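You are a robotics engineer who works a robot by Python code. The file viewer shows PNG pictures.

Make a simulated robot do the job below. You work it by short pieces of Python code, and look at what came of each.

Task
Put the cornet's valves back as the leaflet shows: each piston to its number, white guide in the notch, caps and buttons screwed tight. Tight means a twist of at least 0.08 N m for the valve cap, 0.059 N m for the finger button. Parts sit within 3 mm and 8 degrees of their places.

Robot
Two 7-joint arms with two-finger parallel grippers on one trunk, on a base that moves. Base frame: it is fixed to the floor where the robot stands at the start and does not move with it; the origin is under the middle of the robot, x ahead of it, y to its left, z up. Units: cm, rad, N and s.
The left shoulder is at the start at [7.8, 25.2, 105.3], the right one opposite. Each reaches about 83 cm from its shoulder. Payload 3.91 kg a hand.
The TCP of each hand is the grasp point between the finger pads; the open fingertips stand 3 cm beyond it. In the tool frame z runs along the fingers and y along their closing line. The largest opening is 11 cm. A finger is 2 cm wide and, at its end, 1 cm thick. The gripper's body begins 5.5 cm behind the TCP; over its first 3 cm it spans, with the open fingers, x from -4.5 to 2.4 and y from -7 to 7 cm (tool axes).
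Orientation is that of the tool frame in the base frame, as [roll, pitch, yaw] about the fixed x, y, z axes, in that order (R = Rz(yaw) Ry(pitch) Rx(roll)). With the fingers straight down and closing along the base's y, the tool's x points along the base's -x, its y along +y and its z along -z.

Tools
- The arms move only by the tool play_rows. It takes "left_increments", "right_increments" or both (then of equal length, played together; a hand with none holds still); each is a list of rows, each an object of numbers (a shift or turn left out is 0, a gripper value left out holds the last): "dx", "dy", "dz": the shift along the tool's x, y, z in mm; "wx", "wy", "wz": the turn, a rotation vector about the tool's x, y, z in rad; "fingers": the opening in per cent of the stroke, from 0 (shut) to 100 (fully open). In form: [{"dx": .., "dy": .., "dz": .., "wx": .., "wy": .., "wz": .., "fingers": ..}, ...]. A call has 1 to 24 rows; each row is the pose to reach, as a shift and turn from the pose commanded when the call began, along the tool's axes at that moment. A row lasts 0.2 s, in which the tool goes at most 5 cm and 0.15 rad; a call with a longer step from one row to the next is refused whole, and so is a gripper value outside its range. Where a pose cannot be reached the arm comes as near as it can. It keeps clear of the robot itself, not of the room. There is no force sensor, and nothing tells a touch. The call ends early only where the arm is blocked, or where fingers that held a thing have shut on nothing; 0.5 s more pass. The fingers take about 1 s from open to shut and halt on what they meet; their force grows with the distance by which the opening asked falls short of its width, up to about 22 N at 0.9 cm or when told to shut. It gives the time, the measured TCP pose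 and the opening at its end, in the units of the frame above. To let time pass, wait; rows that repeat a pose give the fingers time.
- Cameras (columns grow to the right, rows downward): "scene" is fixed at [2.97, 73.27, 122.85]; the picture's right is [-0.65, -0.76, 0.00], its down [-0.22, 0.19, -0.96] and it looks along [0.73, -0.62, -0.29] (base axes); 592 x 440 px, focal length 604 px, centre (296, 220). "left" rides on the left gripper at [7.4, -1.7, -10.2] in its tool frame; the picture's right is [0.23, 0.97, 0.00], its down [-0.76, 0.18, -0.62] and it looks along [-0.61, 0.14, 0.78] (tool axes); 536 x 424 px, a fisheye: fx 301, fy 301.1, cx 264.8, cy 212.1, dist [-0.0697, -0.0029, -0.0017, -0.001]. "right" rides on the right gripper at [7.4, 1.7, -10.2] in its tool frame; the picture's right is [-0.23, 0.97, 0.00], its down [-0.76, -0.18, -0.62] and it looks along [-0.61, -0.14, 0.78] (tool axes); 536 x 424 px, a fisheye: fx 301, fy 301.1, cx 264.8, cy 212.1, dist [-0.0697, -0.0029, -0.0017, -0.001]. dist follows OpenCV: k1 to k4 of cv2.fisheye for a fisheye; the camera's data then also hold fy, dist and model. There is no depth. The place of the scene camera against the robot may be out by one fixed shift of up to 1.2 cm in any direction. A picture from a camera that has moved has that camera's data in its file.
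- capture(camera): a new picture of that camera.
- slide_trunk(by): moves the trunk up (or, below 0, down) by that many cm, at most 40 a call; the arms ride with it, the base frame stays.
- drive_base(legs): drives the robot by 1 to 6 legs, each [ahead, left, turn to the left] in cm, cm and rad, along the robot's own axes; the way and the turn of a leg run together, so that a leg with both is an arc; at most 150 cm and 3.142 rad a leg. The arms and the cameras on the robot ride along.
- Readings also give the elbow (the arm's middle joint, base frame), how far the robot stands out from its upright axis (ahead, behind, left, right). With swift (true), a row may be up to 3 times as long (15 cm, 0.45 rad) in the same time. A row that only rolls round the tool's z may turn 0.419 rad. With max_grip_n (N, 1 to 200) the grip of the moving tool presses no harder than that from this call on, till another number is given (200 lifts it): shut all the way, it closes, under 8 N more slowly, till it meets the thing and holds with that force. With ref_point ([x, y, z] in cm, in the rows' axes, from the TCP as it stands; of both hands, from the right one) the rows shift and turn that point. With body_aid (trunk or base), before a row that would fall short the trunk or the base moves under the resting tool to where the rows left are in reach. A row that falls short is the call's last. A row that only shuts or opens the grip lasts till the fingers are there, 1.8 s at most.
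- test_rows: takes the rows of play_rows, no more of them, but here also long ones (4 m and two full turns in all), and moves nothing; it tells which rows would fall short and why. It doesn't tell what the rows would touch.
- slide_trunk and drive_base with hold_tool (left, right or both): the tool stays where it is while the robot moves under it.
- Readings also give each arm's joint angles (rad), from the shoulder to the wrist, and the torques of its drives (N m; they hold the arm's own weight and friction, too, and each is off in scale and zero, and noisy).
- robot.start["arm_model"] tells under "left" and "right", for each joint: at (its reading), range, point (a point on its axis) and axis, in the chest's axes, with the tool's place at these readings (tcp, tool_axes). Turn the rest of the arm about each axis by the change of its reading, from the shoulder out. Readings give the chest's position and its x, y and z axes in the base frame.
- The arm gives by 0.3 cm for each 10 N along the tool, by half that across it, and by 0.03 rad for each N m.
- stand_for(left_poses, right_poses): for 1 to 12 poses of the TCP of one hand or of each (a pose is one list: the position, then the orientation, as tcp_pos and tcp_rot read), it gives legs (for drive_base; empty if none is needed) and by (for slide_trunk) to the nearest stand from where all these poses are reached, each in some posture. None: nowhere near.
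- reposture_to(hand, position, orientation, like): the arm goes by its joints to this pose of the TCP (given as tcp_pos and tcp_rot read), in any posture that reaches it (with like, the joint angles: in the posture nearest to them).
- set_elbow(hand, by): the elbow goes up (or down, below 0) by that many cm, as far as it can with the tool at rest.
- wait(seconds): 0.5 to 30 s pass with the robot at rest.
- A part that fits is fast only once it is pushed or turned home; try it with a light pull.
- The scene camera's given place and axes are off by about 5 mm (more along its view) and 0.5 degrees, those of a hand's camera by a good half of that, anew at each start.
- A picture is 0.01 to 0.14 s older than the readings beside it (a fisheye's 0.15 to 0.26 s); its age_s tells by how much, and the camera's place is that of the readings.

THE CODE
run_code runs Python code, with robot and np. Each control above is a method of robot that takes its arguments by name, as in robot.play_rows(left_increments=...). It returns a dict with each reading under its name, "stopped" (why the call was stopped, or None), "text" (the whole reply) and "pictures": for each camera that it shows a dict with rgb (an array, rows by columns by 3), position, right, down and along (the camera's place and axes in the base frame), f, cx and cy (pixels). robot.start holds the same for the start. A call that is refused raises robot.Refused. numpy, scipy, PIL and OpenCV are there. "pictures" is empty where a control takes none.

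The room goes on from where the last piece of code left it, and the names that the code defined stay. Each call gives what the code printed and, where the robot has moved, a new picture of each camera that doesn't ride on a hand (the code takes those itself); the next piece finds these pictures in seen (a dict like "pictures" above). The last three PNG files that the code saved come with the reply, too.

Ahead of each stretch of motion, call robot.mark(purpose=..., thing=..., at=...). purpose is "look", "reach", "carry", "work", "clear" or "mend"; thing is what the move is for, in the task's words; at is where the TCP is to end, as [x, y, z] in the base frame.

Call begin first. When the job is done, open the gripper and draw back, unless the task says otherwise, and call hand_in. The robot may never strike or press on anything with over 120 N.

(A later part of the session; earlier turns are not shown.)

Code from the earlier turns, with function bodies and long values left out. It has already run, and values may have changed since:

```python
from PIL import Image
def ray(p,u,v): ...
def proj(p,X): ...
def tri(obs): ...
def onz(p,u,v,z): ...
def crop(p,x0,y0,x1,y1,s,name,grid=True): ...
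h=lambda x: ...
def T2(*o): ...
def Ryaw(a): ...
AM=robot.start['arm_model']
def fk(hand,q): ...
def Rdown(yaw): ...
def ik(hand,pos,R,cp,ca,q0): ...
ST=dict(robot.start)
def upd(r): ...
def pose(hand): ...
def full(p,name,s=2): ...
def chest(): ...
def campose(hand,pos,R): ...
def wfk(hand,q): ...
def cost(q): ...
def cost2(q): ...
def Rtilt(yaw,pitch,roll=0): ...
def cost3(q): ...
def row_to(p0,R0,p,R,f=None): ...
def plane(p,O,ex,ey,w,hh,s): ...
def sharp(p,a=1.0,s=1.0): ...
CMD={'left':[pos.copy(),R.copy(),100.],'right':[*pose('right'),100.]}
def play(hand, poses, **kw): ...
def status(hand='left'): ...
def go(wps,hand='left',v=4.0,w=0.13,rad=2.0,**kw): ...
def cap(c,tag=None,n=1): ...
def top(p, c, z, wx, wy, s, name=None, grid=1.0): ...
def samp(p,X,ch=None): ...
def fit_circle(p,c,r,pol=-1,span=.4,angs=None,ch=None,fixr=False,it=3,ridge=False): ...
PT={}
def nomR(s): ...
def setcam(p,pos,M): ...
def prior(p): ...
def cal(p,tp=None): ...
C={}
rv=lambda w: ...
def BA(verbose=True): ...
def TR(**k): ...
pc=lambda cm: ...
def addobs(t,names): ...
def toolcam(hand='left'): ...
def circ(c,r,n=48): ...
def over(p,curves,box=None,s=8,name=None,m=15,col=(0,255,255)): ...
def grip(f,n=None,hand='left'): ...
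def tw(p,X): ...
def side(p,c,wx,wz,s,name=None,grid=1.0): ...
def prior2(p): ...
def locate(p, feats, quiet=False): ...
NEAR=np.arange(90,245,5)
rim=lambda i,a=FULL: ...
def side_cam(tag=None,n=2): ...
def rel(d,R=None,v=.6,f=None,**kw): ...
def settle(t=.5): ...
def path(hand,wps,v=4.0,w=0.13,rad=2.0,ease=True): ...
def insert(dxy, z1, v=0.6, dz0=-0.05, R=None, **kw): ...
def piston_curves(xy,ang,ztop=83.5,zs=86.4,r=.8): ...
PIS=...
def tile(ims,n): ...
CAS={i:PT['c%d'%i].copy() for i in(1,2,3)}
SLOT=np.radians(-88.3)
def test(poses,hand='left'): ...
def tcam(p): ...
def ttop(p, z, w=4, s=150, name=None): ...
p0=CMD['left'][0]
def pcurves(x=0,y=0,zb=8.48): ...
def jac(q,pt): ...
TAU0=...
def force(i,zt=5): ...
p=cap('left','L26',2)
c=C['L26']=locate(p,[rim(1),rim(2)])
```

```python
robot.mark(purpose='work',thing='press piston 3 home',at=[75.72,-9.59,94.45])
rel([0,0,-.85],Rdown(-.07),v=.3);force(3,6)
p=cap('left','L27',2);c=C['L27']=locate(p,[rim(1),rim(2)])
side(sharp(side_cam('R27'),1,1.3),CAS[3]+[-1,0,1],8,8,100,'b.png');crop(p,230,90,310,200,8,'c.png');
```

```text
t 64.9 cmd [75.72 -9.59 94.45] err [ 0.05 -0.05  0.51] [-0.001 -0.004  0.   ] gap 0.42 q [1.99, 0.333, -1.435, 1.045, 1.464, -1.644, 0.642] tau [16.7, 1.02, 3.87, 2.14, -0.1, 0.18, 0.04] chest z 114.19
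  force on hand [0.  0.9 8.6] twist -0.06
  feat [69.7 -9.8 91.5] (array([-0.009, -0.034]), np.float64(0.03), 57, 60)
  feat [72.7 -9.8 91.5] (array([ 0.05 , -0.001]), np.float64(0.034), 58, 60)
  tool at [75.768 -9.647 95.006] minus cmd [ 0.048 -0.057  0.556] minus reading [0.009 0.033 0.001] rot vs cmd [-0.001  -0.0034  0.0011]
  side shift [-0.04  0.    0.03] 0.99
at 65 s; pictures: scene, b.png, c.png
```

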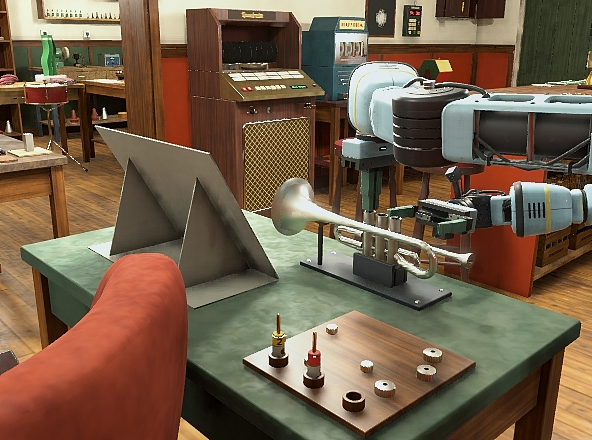

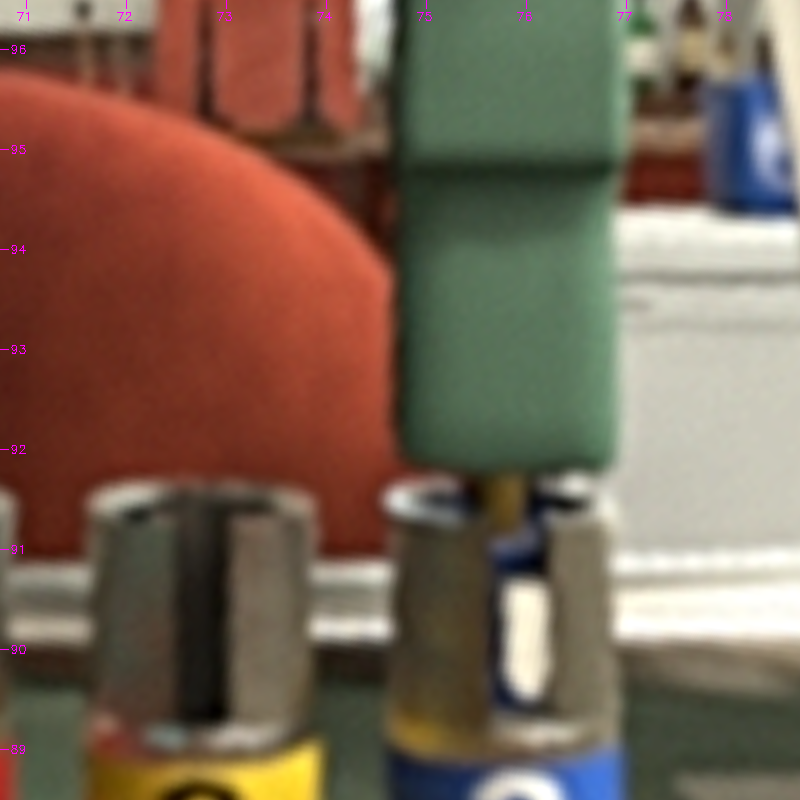

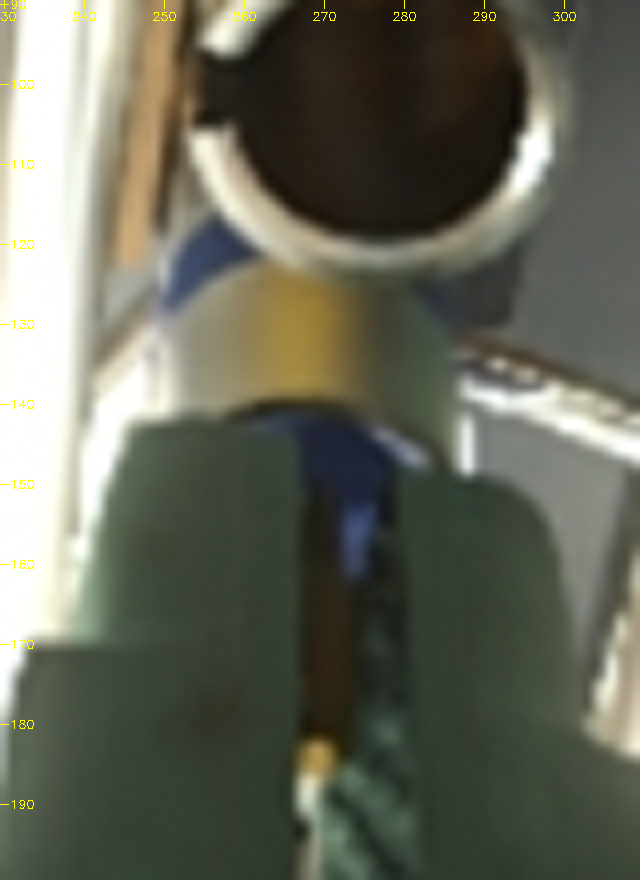

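```python
robot.mark(purpose='work',thing='light pull on piston 3',at=[75.72,-9.59,95.2])
rel([0,0,.75],Rdown(-.09),v=.3);force(3,6)
side(sharp(side_cam('R28'),1,1.3),CAS[3]+[-1,0,1],8,8,100,'b.png');
```

```text
t 66.0 cmd [75.72 -9.59 95.2 ] err [ 0.01  0.02 -0.06] [-0.001 -0.003 -0.004] gap 0.42 q [1.995, 0.333, -1.431, 1.049, 1.464, -1.651, 0.621] tau [22.88, 0.96, 5.78, 1.67, -0.07, -0.12, 0.04] chest z 114.16
  force on hand [ 0.9 -0.  -1.1] twist -0.06
  side shift [-0.07  0.    0.06] 0.989
at 66 s; pictures: scene, b.png
```

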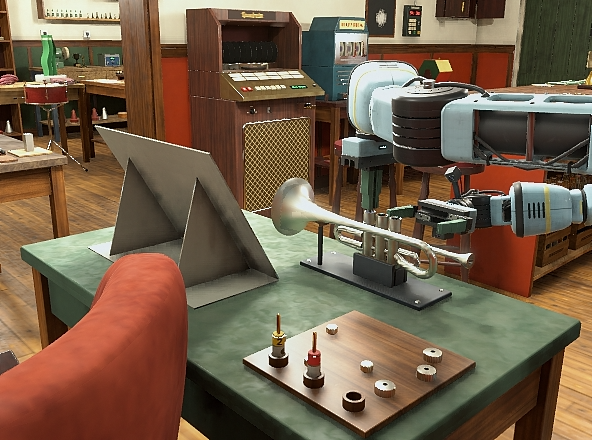

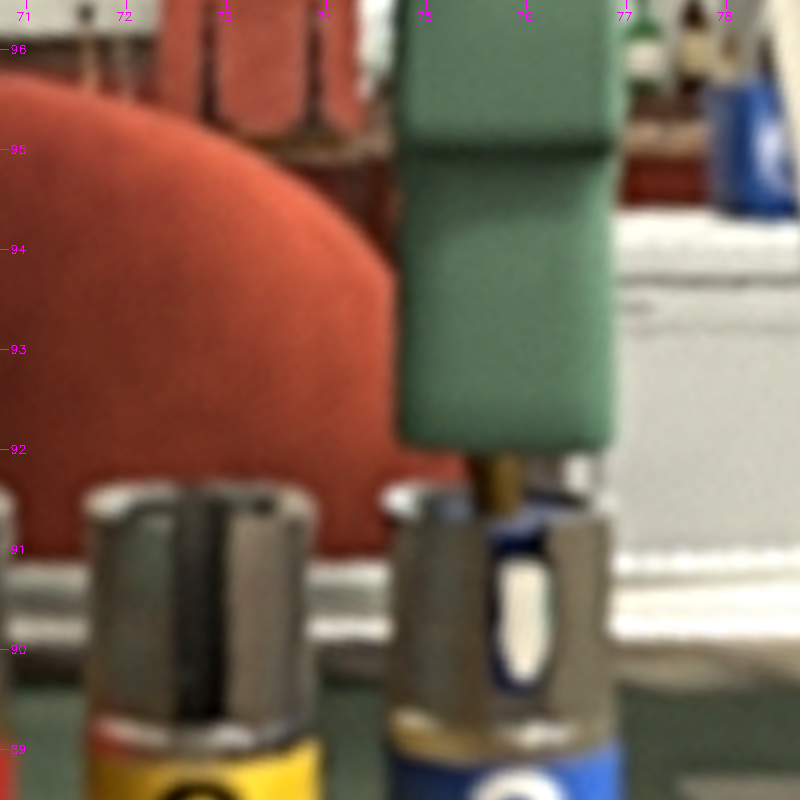

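```python
robot.mark(purpose='work',thing='press piston 3 home',at=[75.72,-9.59,94.9])
rel([0,0,-1.25],v=.35);force(3,6)
def guide(c,i):
    zs=np.linspace(88.9,93.5,461);xs=CAS[i][0]+np.linspace(-.7,.7,141);X,Z=np.meshgrid(xs,zs)
    v,_=samp(c,np.stack([X,0*X+CAS[i][1]-1.07,Z],-1));m=(v>.85*v[60:].max())
    from scipy.ndimage import label
    lb,n=label(m);k=np.argmax([np.sum(lb==j) for j in range(1,n+1)])+1;m=lb==k
    print('  guide dx %.3f zc %.3f z %.2f..%.2f'%(X[m].mean()-CAS[i][0],Z[m].mean(),Z[m].min(),Z[m].max()));return X[m].mean()-CAS[i][0]
c=side_cam('R29');[guide(C[t],3) for t in('R26','R27','R28','R29')]
side(sharp(c,1,1.3),CAS[3]+[-1,0,1],8,8,100,'b.png');
```

```text
t 67.3 cmd [75.72 -9.59 93.95] err [ 0.04 -0.03  0.7 ] [-0.    -0.007 -0.002] gap 0.43 q [1.984, 0.332, -1.429, 1.047, 1.456, -1.642, 0.621] tau [15.76, 0.38, 2.77, 1.38, -0.15, 0.17, 0.11] chest z 114.19
  force on hand [-0.2  0.6 11.2] twist 0.01
  side shift [0.   0.   0.04] 0.987
  guide dx 0.118 zc 91.094 z 90.57..91.55
  guide dx 0.092 zc 90.378 z 89.89..90.82
  guide dx 0.085 zc 90.554 z 90.06..91.00
  guide dx 0.092 zc 90.356 z 89.87..90.78
at 67 s; pictures: scene, b.png
```

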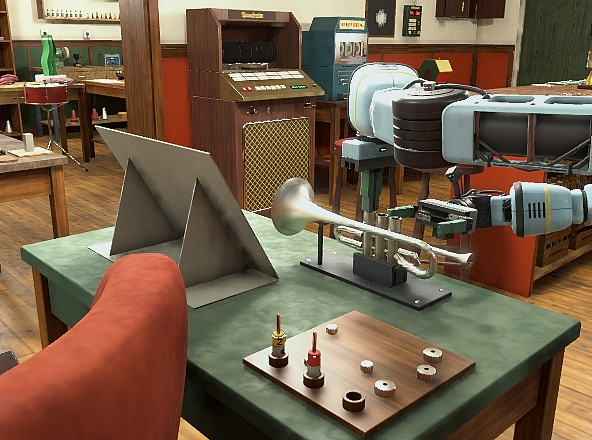

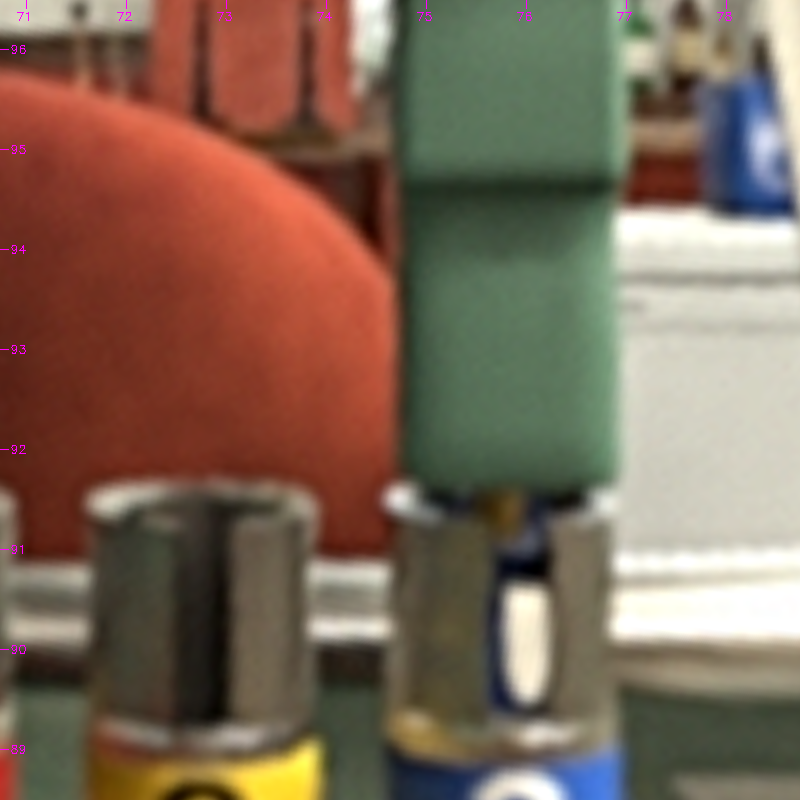

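```python
robot.mark(purpose='clear',thing='piston 3',at=[75.72,-9.59,99])
p0,R0,_=CMD['left'];a=np.array([p0[0],p0[1],94.68])
play('left',[(a,R0,None),(a,R0,pc(2.6))]);status()
xy=PIS[2][0];yaw=.03+PIS[2][1]-SLOT
ps=path('left',[([75.7,-9.6,99.5],None,None),([*xy,95],Rdown(yaw),None),([*xy,90],None,None)],rad=2)
if test(ps):
    robot.mark(purpose='reach',thing='piston 2',at=[*xy,87.4])
    play('left',ps);status()
    p=cap('left','L30',2);c=C['L30']=cal(p,prior2(p));print(c['tp'][0])
    Image.fromarray(tile([over(c,piston_curves(*PIS[2]),s=9,m=15),top(c,[*xy,0],83.25,4,4,150,None,.5)],2)).save('a.png')
    c=side_cam('R30');guide(c,3);side(sharp(c,1,1.3),CAS[3]+[-1,0,1],8,8,100,'b.png')
```

```text
t 68.0 cmd [75.72 -9.59 94.68] err [-0.02  0.12  0.09] [ 0.    -0.002 -0.002] gap 2.64 q [1.984, 0.337, -1.428, 1.054, 1.457, -1.648, 0.621] tau [22.17, 1.41, 5.5, 2.33, -0.23, 0.05, 0.12] chest z 114.06
15 every row is in reach
t 71.4 cmd [61.04 24.92 90.  ] err [ 0.09  0.1  -0.04] [-0.002  0.     0.001] gap 2.64 q [1.854, 1.265, -1.445, 1.559, 1.515, -1.511, -0.421] tau [13.99, 4.69, 7.05, 1.59, -0.27, 0.06, 0.17] chest z 113.94
[61.16165832 24.96116468 89.95550317]
  side shift [-0.06  0.    0.04] 0.988
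  guide dx 0.116 zc 90.454 z 89.99..90.85
at 71 s; pictures: scene, a.png, b.png
```

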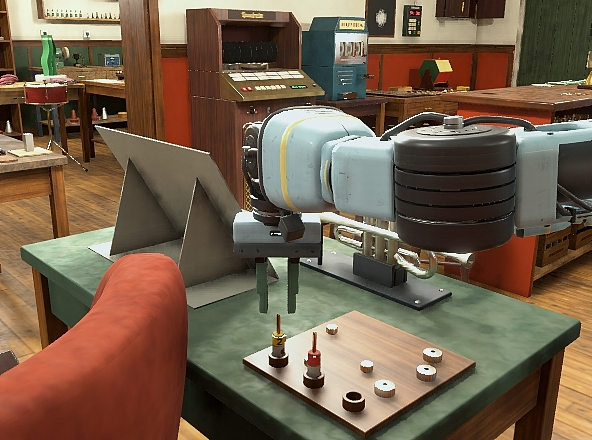

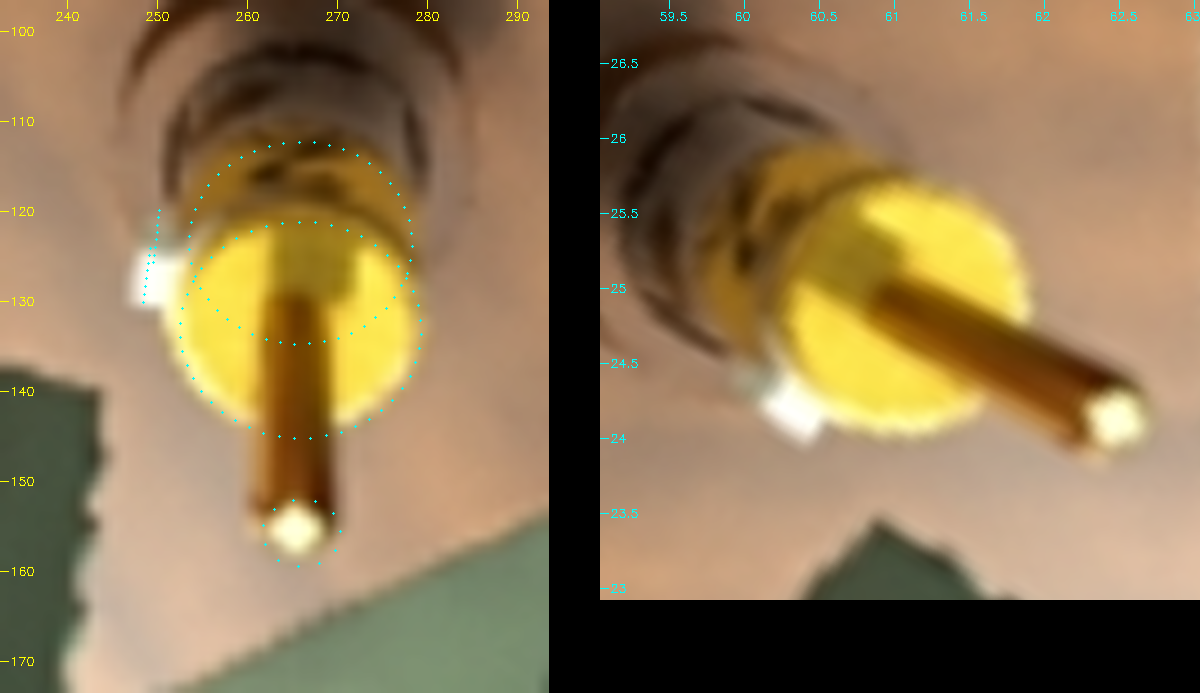

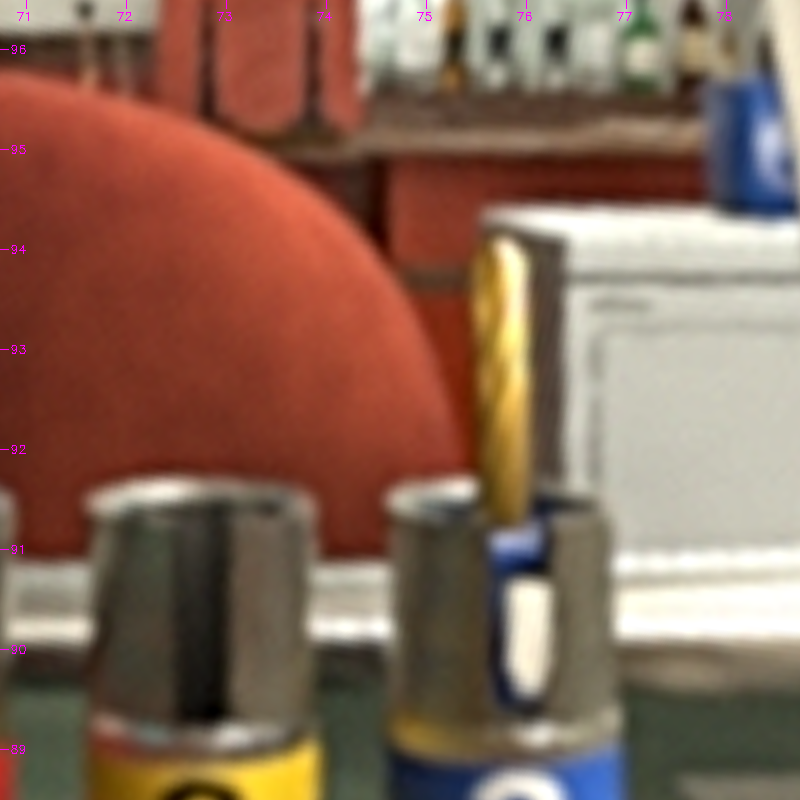

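```python
go([([60.92,24.9,87.45],None,None)],v=1.5)
grip(0,15)
assert .3<ST['left_finger_gap']<.6
p=cap('left','L31',1);c=C['L31']=cal(p,prior2(p));print(c['tp'][0])
robot.mark(purpose='carry',thing='piston 2 into casing 2',at=[72.74,-9.76,95])
p0=CMD['left'][0]
go([(p0+[0,0,5],None,None),(p0+[1,-4,11],Rdown(-.5),None),([72.2,-8,103],Rdown(.03),None),([72.7,-9.68,100.3],None,None)],rad=3)
p=cap('left','L32',2);c=C['L32']=locate(p,[rim(1),rim(2,NEAR)]);print('bottom',(tw(c,[0.04,0,8.4])-CAS[2]).round(2))
over(c,[circ(CAS[i],1.115) for i in(1,2)]+[tw(c,x) for x in pcurves(.04,0,8.4)],s=9,m=10,name='a.png')
side(sharp(side_cam('R32'),1,1.3),CAS[2]+[0,0,2],8,10,100,'b.png');
```

```text
t 72.6 cmd [60.92 24.9  87.45] err [-0.01  0.08 -0.07] [-0.002  0.     0.001] gap 2.64 q [1.803, 1.262, -1.456, 1.553, 1.499, -1.452, -0.419] tau [13.36, 5.27, 6.75, 1.32, -0.22, 0.12, 0.04] chest z 113.94
t 74.2 cmd [60.92 24.9  87.45] err [ 0.    0.05 -0.05] [-0.002  0.     0.001] gap 0.4 q [1.803, 1.264, -1.454, 1.553, 1.499, -1.454, -0.421] tau [13.72, 4.5, 6.91, 1.21, -0.16, -0.02, 0.1] chest z 113.94
[60.91878367 24.88751613 87.38645613]
t 77.5 cmd [ 72.7   -9.68 100.3 ] err [ 0.01 -0.1  -0.06] [-0.001 -0.     0.003] gap 0.4 q [2.079, 0.405, -1.421, 1.223, 1.541, -1.735, 0.853] tau [21.79, 1.27, 6.59, 1.57, -0.18, 0.06, 0.06] chest z 113.92
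  feat [69.7 -9.8 91.5] (array([-0.066, -0.073]), np.float64(0.008), 60, 60)
  feat [72.7 -9.8 91.5] (array([-0.111, -0.069]), np.float64(0.011), 31, 31)
  tool at [ 72.807  -9.724 100.301] minus cmd [ 0.107 -0.044  0.001] minus reading [0.07  0.068 0.024] rot vs cmd [-0.      0.0003  0.0019]
bottom [0.03 0.04 0.42]
  side shift [-0.07  0.    0.06] 0.989
at 78 s; pictures: scene, a.png, b.png
```

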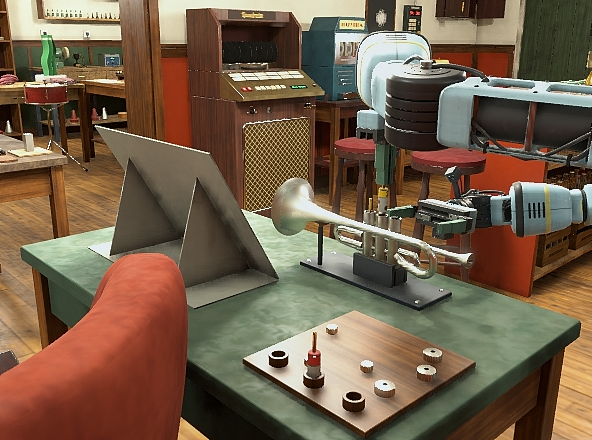

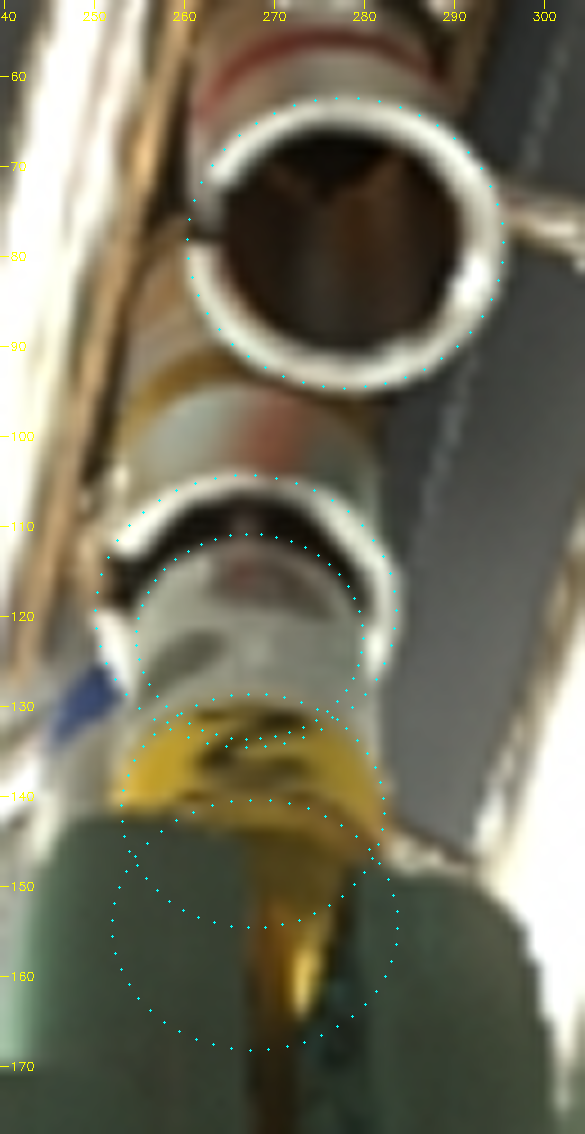

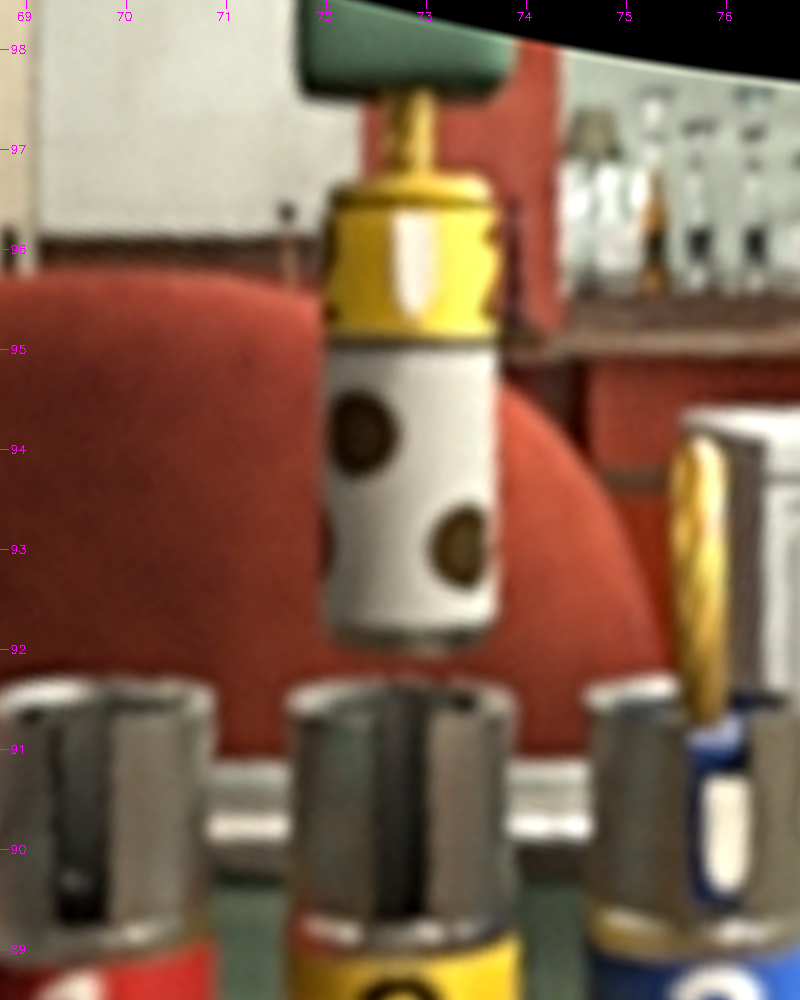

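```python
insert([-.06,-.04],96.95,dz0=-.15);force(2,7)
p=cap('left','L33',1);c=C['L33']=locate(p,[rim(1)])
side(sharp(side_cam('R33'),1,1.3),CAS[2]+[0,0,1],8,8,100,'b.png');
```

```text
t 79.4 cmd [72.64 -9.72 96.95] err [-0.03 -0.14 -0.04] [-0.002 -0.    -0.001] gap 0.4 q [2.021, 0.415, -1.429, 1.248, 1.506, -1.686, 0.86] tau [21.46, 1.45, 6.63, 1.4, -0.1, 0.04, 0.0] chest z 113.92
  force on hand [ 0.3  0.2 -0.5] twist -0.09
  feat [69.7 -9.8 91.5] (array([ 0.001, -0.028]), np.float64(0.011), 60, 60)
  tool at [72.679 -9.781 96.934] minus cmd [ 0.039 -0.061 -0.016] minus reading [-0.001  0.028  0.001] rot vs cmd [ 0.0001  0.0004 -0.0012]
  side shift [-0.07  0.    0.06] 0.988
at 79 s; pictures: scene, b.png
```

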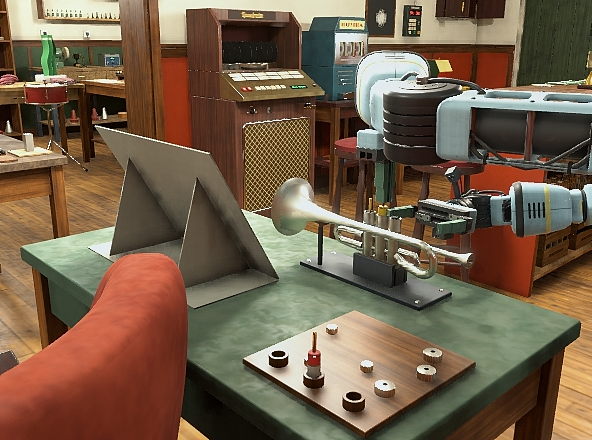

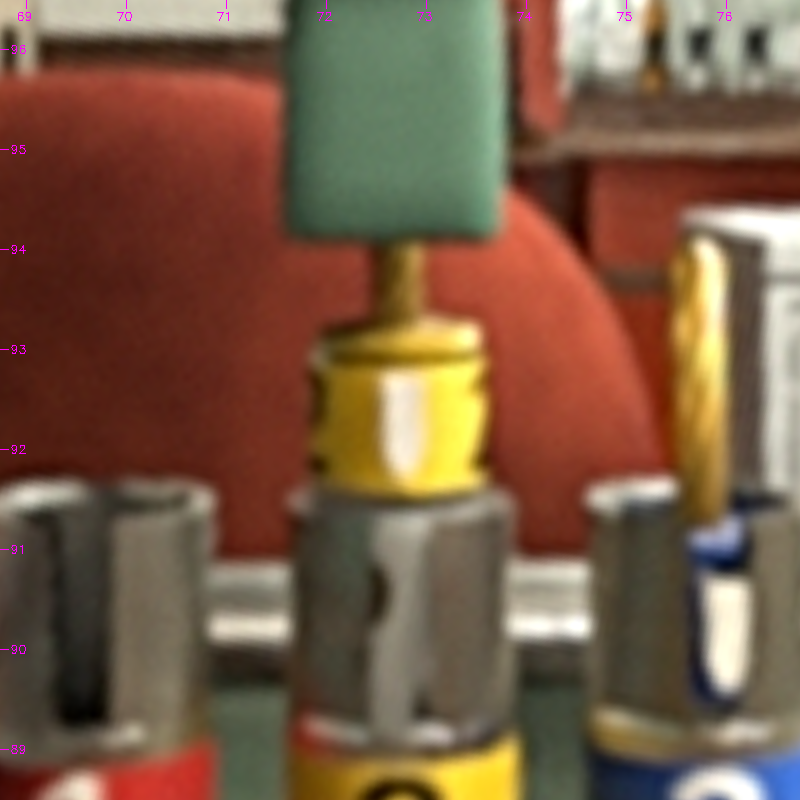

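```python
robot.mark(purpose='work',thing='press piston 2 home',at=[72.66,-9.71,95.0])
rel([.02,.01,94.55-96.95],v=.45);force(2,6)
c=side_cam('R34');guide(c,2);side(sharp(c,1,1.3),CAS[2]+[0,0,1],8,8,100,'b.png');
```

```text
t 81.0 cmd [72.66 -9.71 94.55] err [0.04 0.13 0.42] [-0.002 -0.002 -0.001] gap 0.4 q [1.986, 0.419, -1.435, 1.25, 1.482, -1.656, 0.859] tau [16.16, 1.06, 3.88, 1.33, -0.41, 0.22, 0.06] chest z 113.95
  force on hand [-1.   0.1  9.2] twist -0.03
  side shift [-0.03  0.    0.03] 0.988
  guide dx 0.054 zc 90.305 z 89.91..90.68
at 81 s; pictures: scene, b.png
```

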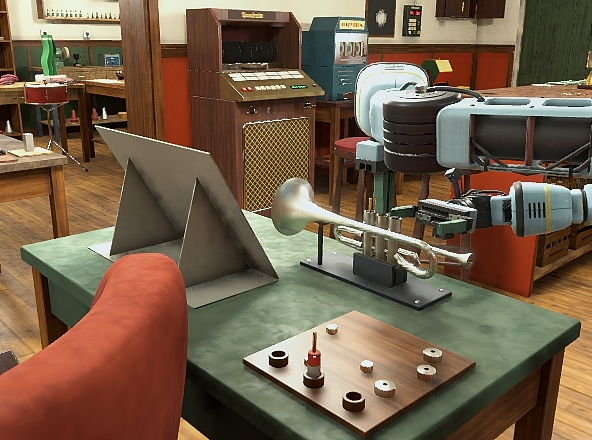

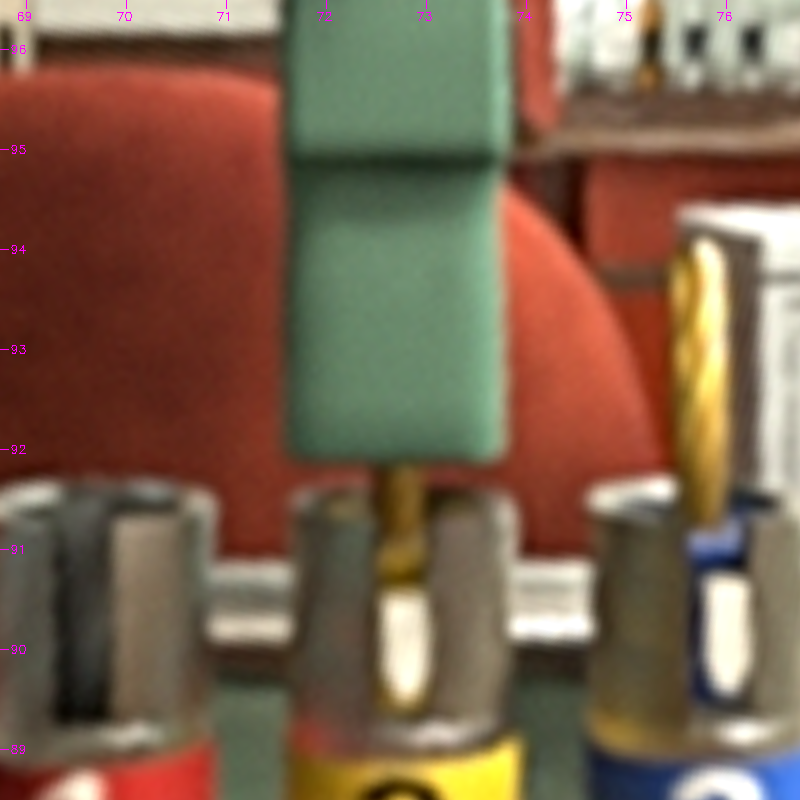

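```python
robot.mark(purpose='clear',thing='piston 2',at=[72.66,-9.71,99])
p0,R0,_=CMD['left'];a=np.array([p0[0],p0[1]-.05,94.95])
play('left',[(a,R0,None),(a,R0,pc(2.6))]);status()
xy=PIS[1][0];yaw=.03+PIS[1][1]-SLOT
ps=path('left',[([72.66,-9.7,99.5],None,None),([*xy,95],Rdown(yaw),None),([*xy,90],None,None)],rad=2)
if test(ps):
    robot.mark(purpose='reach',thing='piston 1',at=[*xy,87.4])
    play('left',ps);status()
    p=cap('left','L35',2);c=C['L35']=cal(p,prior2(p));print(c['tp'][0]);full(p,'c.png')
    Image.fromarray(tile([over(c,piston_curves(*PIS[1]),s=9,m=15),top(c,[*xy,0],83.25,4,4,150,None,.5)],2)).save('a.png')
    c=side_cam('R35');guide(c,2);side(sharp(c,1,1.3),CAS[2]+[0,0,1],9,8,100,'b.png')
```

```text
t 81.7 cmd [72.66 -9.76 94.95] err [0.04 0.15 0.03] [-0.002 -0.002 -0.001] gap 2.63 q [1.991, 0.419, -1.447, 1.251, 1.489, -1.649, 0.862] tau [21.73, 1.76, 7.01, 1.75, -0.27, -0.05, 0.13] chest z 114.03
15 every row is in reach
t 85.0 cmd [54.02 24.68 90.  ] err [-0.02  0.18  0.01] [-0.001 -0.003 -0.001] gap 2.63 q [1.778, 1.473, -1.412, 1.833, 1.518, -1.471, 0.888] tau [10.35, 5.04, 6.8, 1.33, -0.21, 0.05, 0.05] chest z 114.03
[54.06356891 24.90492192 90.04515676]
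  side shift [-0.06  0.    0.05] 0.986
  guide dx 0.083 zc 90.393 z 89.97..90.75
at 85 s; pictures: scene, c.png, a.png, b.png
```

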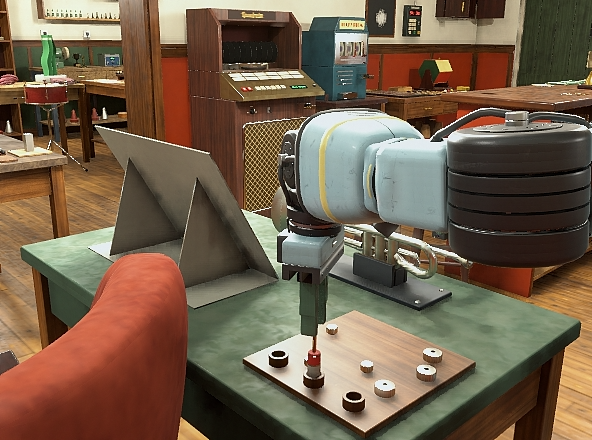

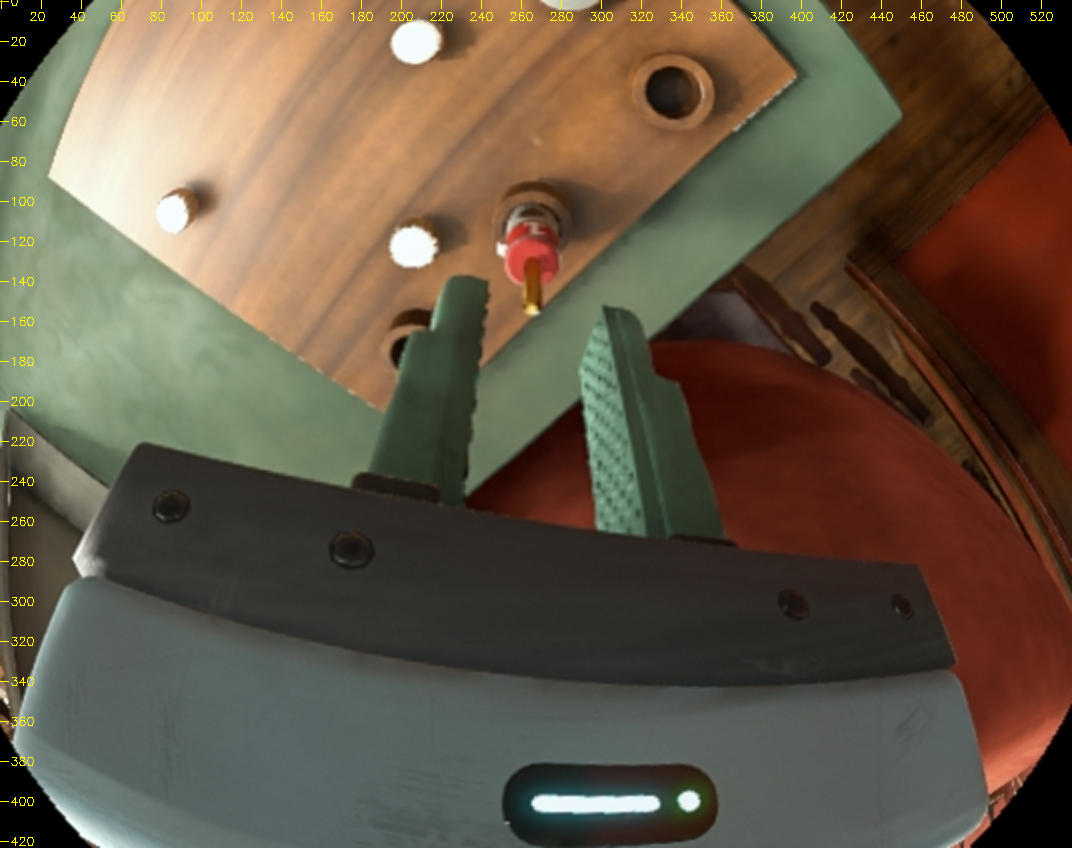

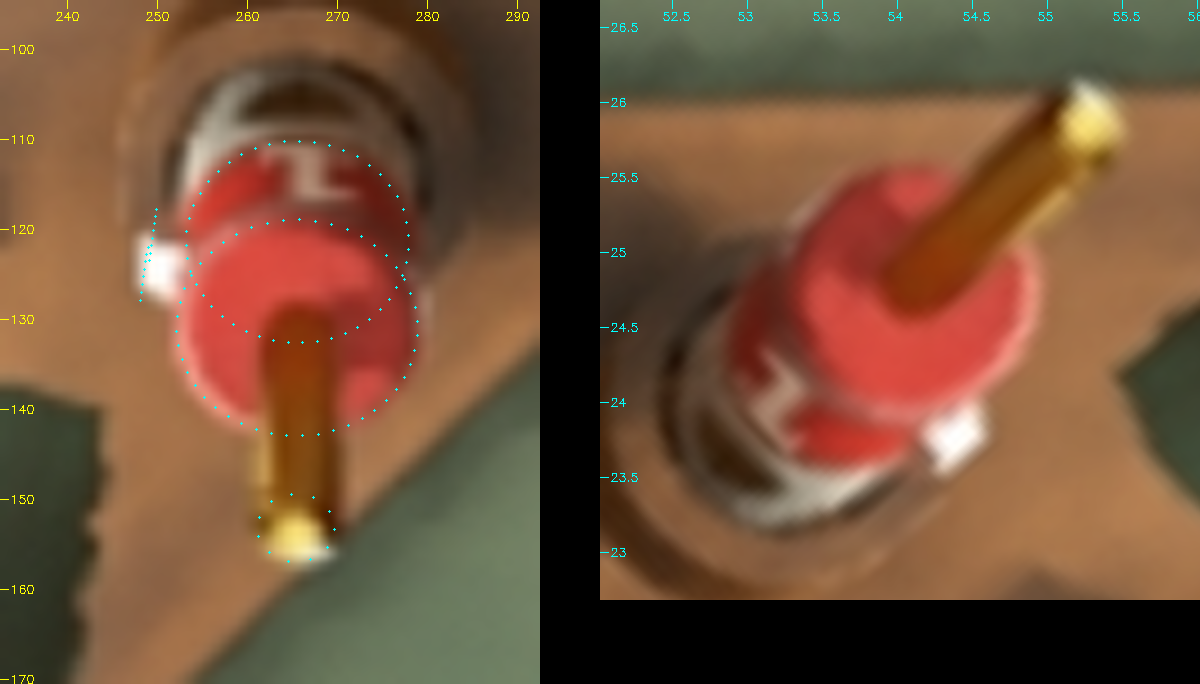

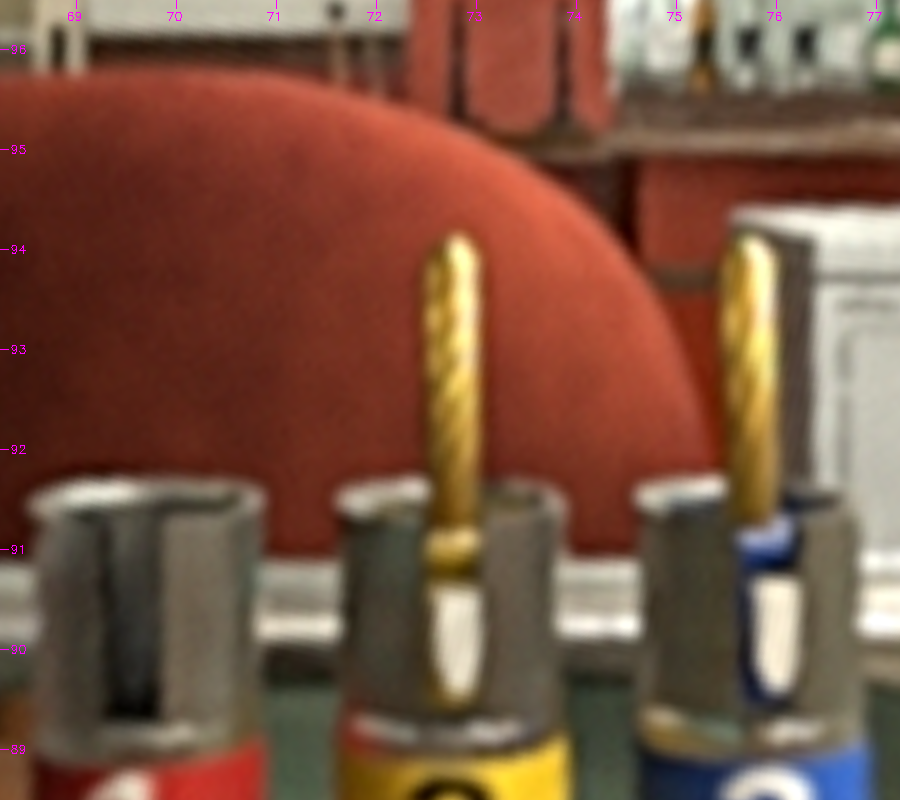

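```python
go([([54.01,24.54,87.43],Rdown(.385),None)],v=1.5)
grip(0,15)
assert .3<ST['left_finger_gap']<.6
p=cap('left','L36',1);c=C['L36']=cal(p,prior2(p));print(c['tp'][0])
robot.mark(purpose='carry',thing='piston 1 into casing 1',at=[69.73,-9.85,95])
p0=CMD['left'][0]
go([(p0+[0,0,5],None,None),(p0+[1,-4,11],None,None),([69,-8,103],Rdown(.03),None),([69.66,-9.8,100.3],None,None)],rad=3)
p=cap('left','L37',2);c=C['L37']=locate(p,[rim(1,NEAR)]);print('bottom',(tw(c,[0.0,0,8.4])-CAS[1]).round(2))
over(c,[circ(CAS[i],1.115) for i in(1,)]+[tw(c,x) for x in pcurves(.0,0,8.4)],s=9,m=10,name='a.png')
side(sharp(side_cam('R37'),1,1.3),CAS[1]+[1,0,2],8,10,100,'b.png');
```

```text
t 86.2 cmd [54.01 24.54 87.43] err [ 0.03  0.18 -0.04] [-0.004 -0.004  0.002] gap 2.63 q [1.733, 1.461, -1.435, 1.827, 1.496, -1.408, 0.761] tau [10.14, 5.6, 6.9, 1.27, -0.25, 0.11, 0.2] chest z 114.03
t 87.7 cmd [54.01 24.54 87.43] err [ 0.04  0.18 -0.06] [-0.004 -0.004  0.002] gap 0.43 q [1.731, 1.461, -1.435, 1.827, 1.496, -1.407, 0.761] tau [10.52, 5.75, 7.09, 1.42, -0.23, 0.0, 0.07] chest z 114.03
[54.06274886 24.64565557 87.40192228]
t 91.0 cmd [ 69.66  -9.8  100.3 ] err [ 0.21 -0.05  0.07] [-0.004 -0.     0.003] gap 0.43 q [2.061, 0.475, -1.405, 1.395, 1.555, -1.74, 0.956] tau [20.42, 1.01, 6.71, 1.19, -0.28, 0.11, 0.08] chest z 114.0
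  feat [69.7 -9.8 91.5] (array([ 0.094, -0.083]), np.float64(0.004), 27, 31)
  tool at [ 69.767  -9.771 100.323] minus cmd [0.107 0.029 0.023] minus reading [-0.088  0.08  -0.004] rot vs cmd [-0.0039 -0.0008  0.0022]
bottom [0.04 0.04 0.44]
  side shift [-0.06  0.    0.06] 0.987
at 91 s; pictures: scene, a.png, b.png
```

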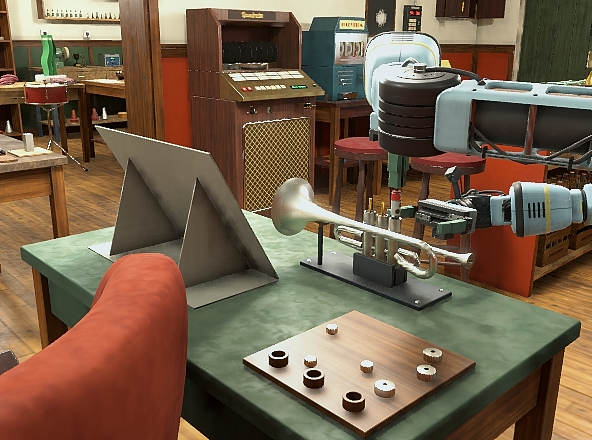

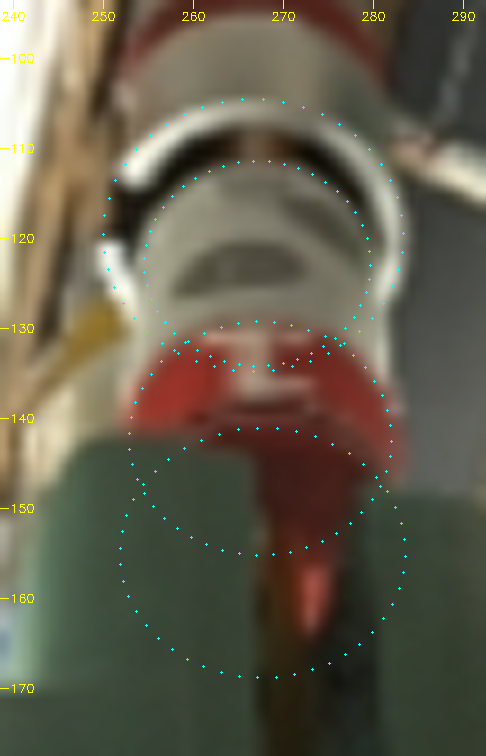

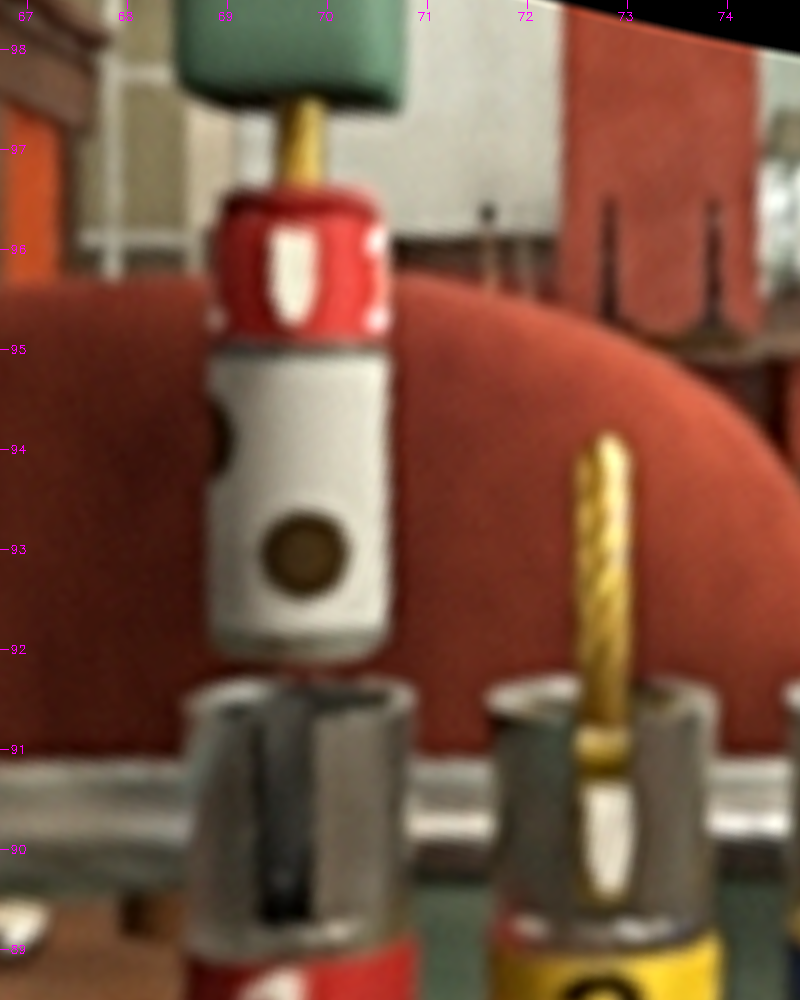

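```python
insert([-.01,-.04],94.55,v=.55,dz0=-.12,R=Rdown(-.025));force(1,6)
c=side_cam('R38');guide(c,1);side(sharp(c,1,1.3),CAS[2]+[0,0,1],10,8,100,'b.png');
```

```text
t 93.7 cmd [69.65 -9.84 94.55] err [-0.01 -0.11  0.43] [-0.004 -0.002  0.003] gap 0.43 q [1.967, 0.485, -1.426, 1.417, 1.485, -1.663, 0.908] tau [15.86, 1.22, 4.49, 1.26, -0.22, 0.32, 0.03] chest z 113.99
  force on hand [-0.8  0.9  8.6] twist -0.07
  side shift [-0.07  0.    0.05] 0.988
  guide dx 0.048 zc 90.286 z 89.91..90.61
at 94 s; pictures: scene, b.png
```

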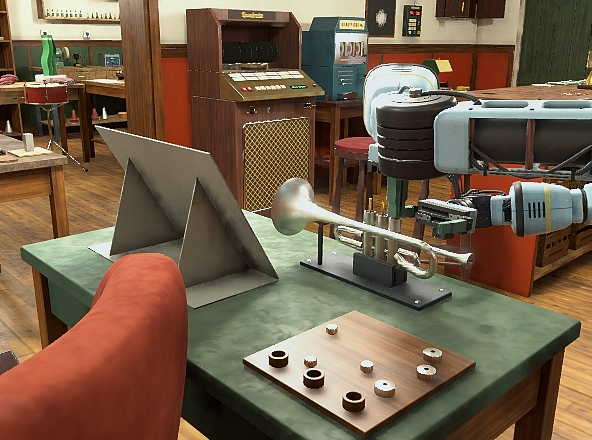

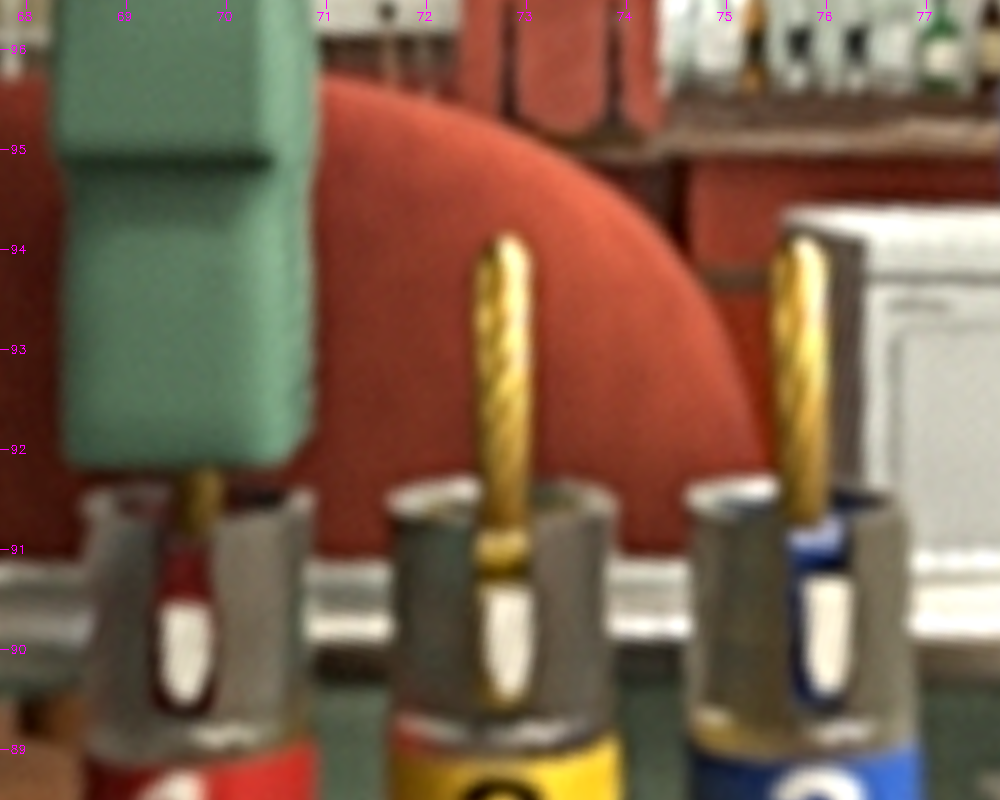

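```python
robot.mark(purpose='clear',thing='piston 1',at=[69.65,-9.8,99])
p0,R0,_=CMD['left'];a=np.array([p0[0],p0[1]+.03,94.97])
play('left',[(a,R0,None),(a,R0,pc(2.6))]);status()
xy=PT['capC'][:2];Y0=.03+.62
ps=path('left',[([69.65,-9.8,99.3],None,None),([*xy,91],Rdown(Y0),pc(4.0)),([*xy,84.0],None,None)],rad=3)
if test(ps):
    robot.mark(purpose='reach',thing='first valve cap',at=[*xy,82.25])
    play('left',ps);status()
    p=cap('left','L39',2);c=C['L39']=cal(p,prior2(p));full(p,'c.png')
    f=fit_circle(c,PT['capC'],1.27,span=.35);print(f,fit_circle(c,f[0],.3,pol=1,span=.15),'cap-tool',f[0]-c['tp'][0])
    top(c,PT['capC'],PT['capC'][2],5,5,150,'a.png',.5)
    c=side_cam('R39',3);side(sharp(c,1,1.3),CAS[2]+[0,0,1],9,8,100,'b.png')
```

```text
t 94.4 cmd [69.65 -9.81 94.97] err [ 0.01 -0.17 -0.09] [ 0.003 -0.    -0.001] gap 2.63 q [1.969, 0.478, -1.426, 1.412, 1.485, -1.669, 0.902] tau [19.94, 1.07, 6.84, 1.4, -0.17, 0.08, 0.14] chest z 113.97
13 every row is in reach
t 97.3 cmd [47.63  7.5  84.  ] err [-0.1  -0.15 -0.16] [-0.003 -0.001 -0.   ] gap 3.83 q [1.663, 1.304, -1.513, 2.293, 1.286, -1.401, 1.667] tau [10.23, 4.72, 5.38, 2.75, -0.24, 0.06, 0.05] chest z 113.87
(array([47.65476803,  7.37712656, 80.07930805]), np.float64(1.262300856566538), np.float64(0.00836187697508517), 60) (array([47.67785365,  7.41206954, 80.07930805]), np.float64(0.3102990852561988), np.float64(0.010066848379919724), 60) cap-tool [ 0.1215874   0.0775912  -3.76546984]
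  side shift [-0.06  0.    0.06] 0.988
at 97 s; pictures: scene, c.png, a.png, b.png
```

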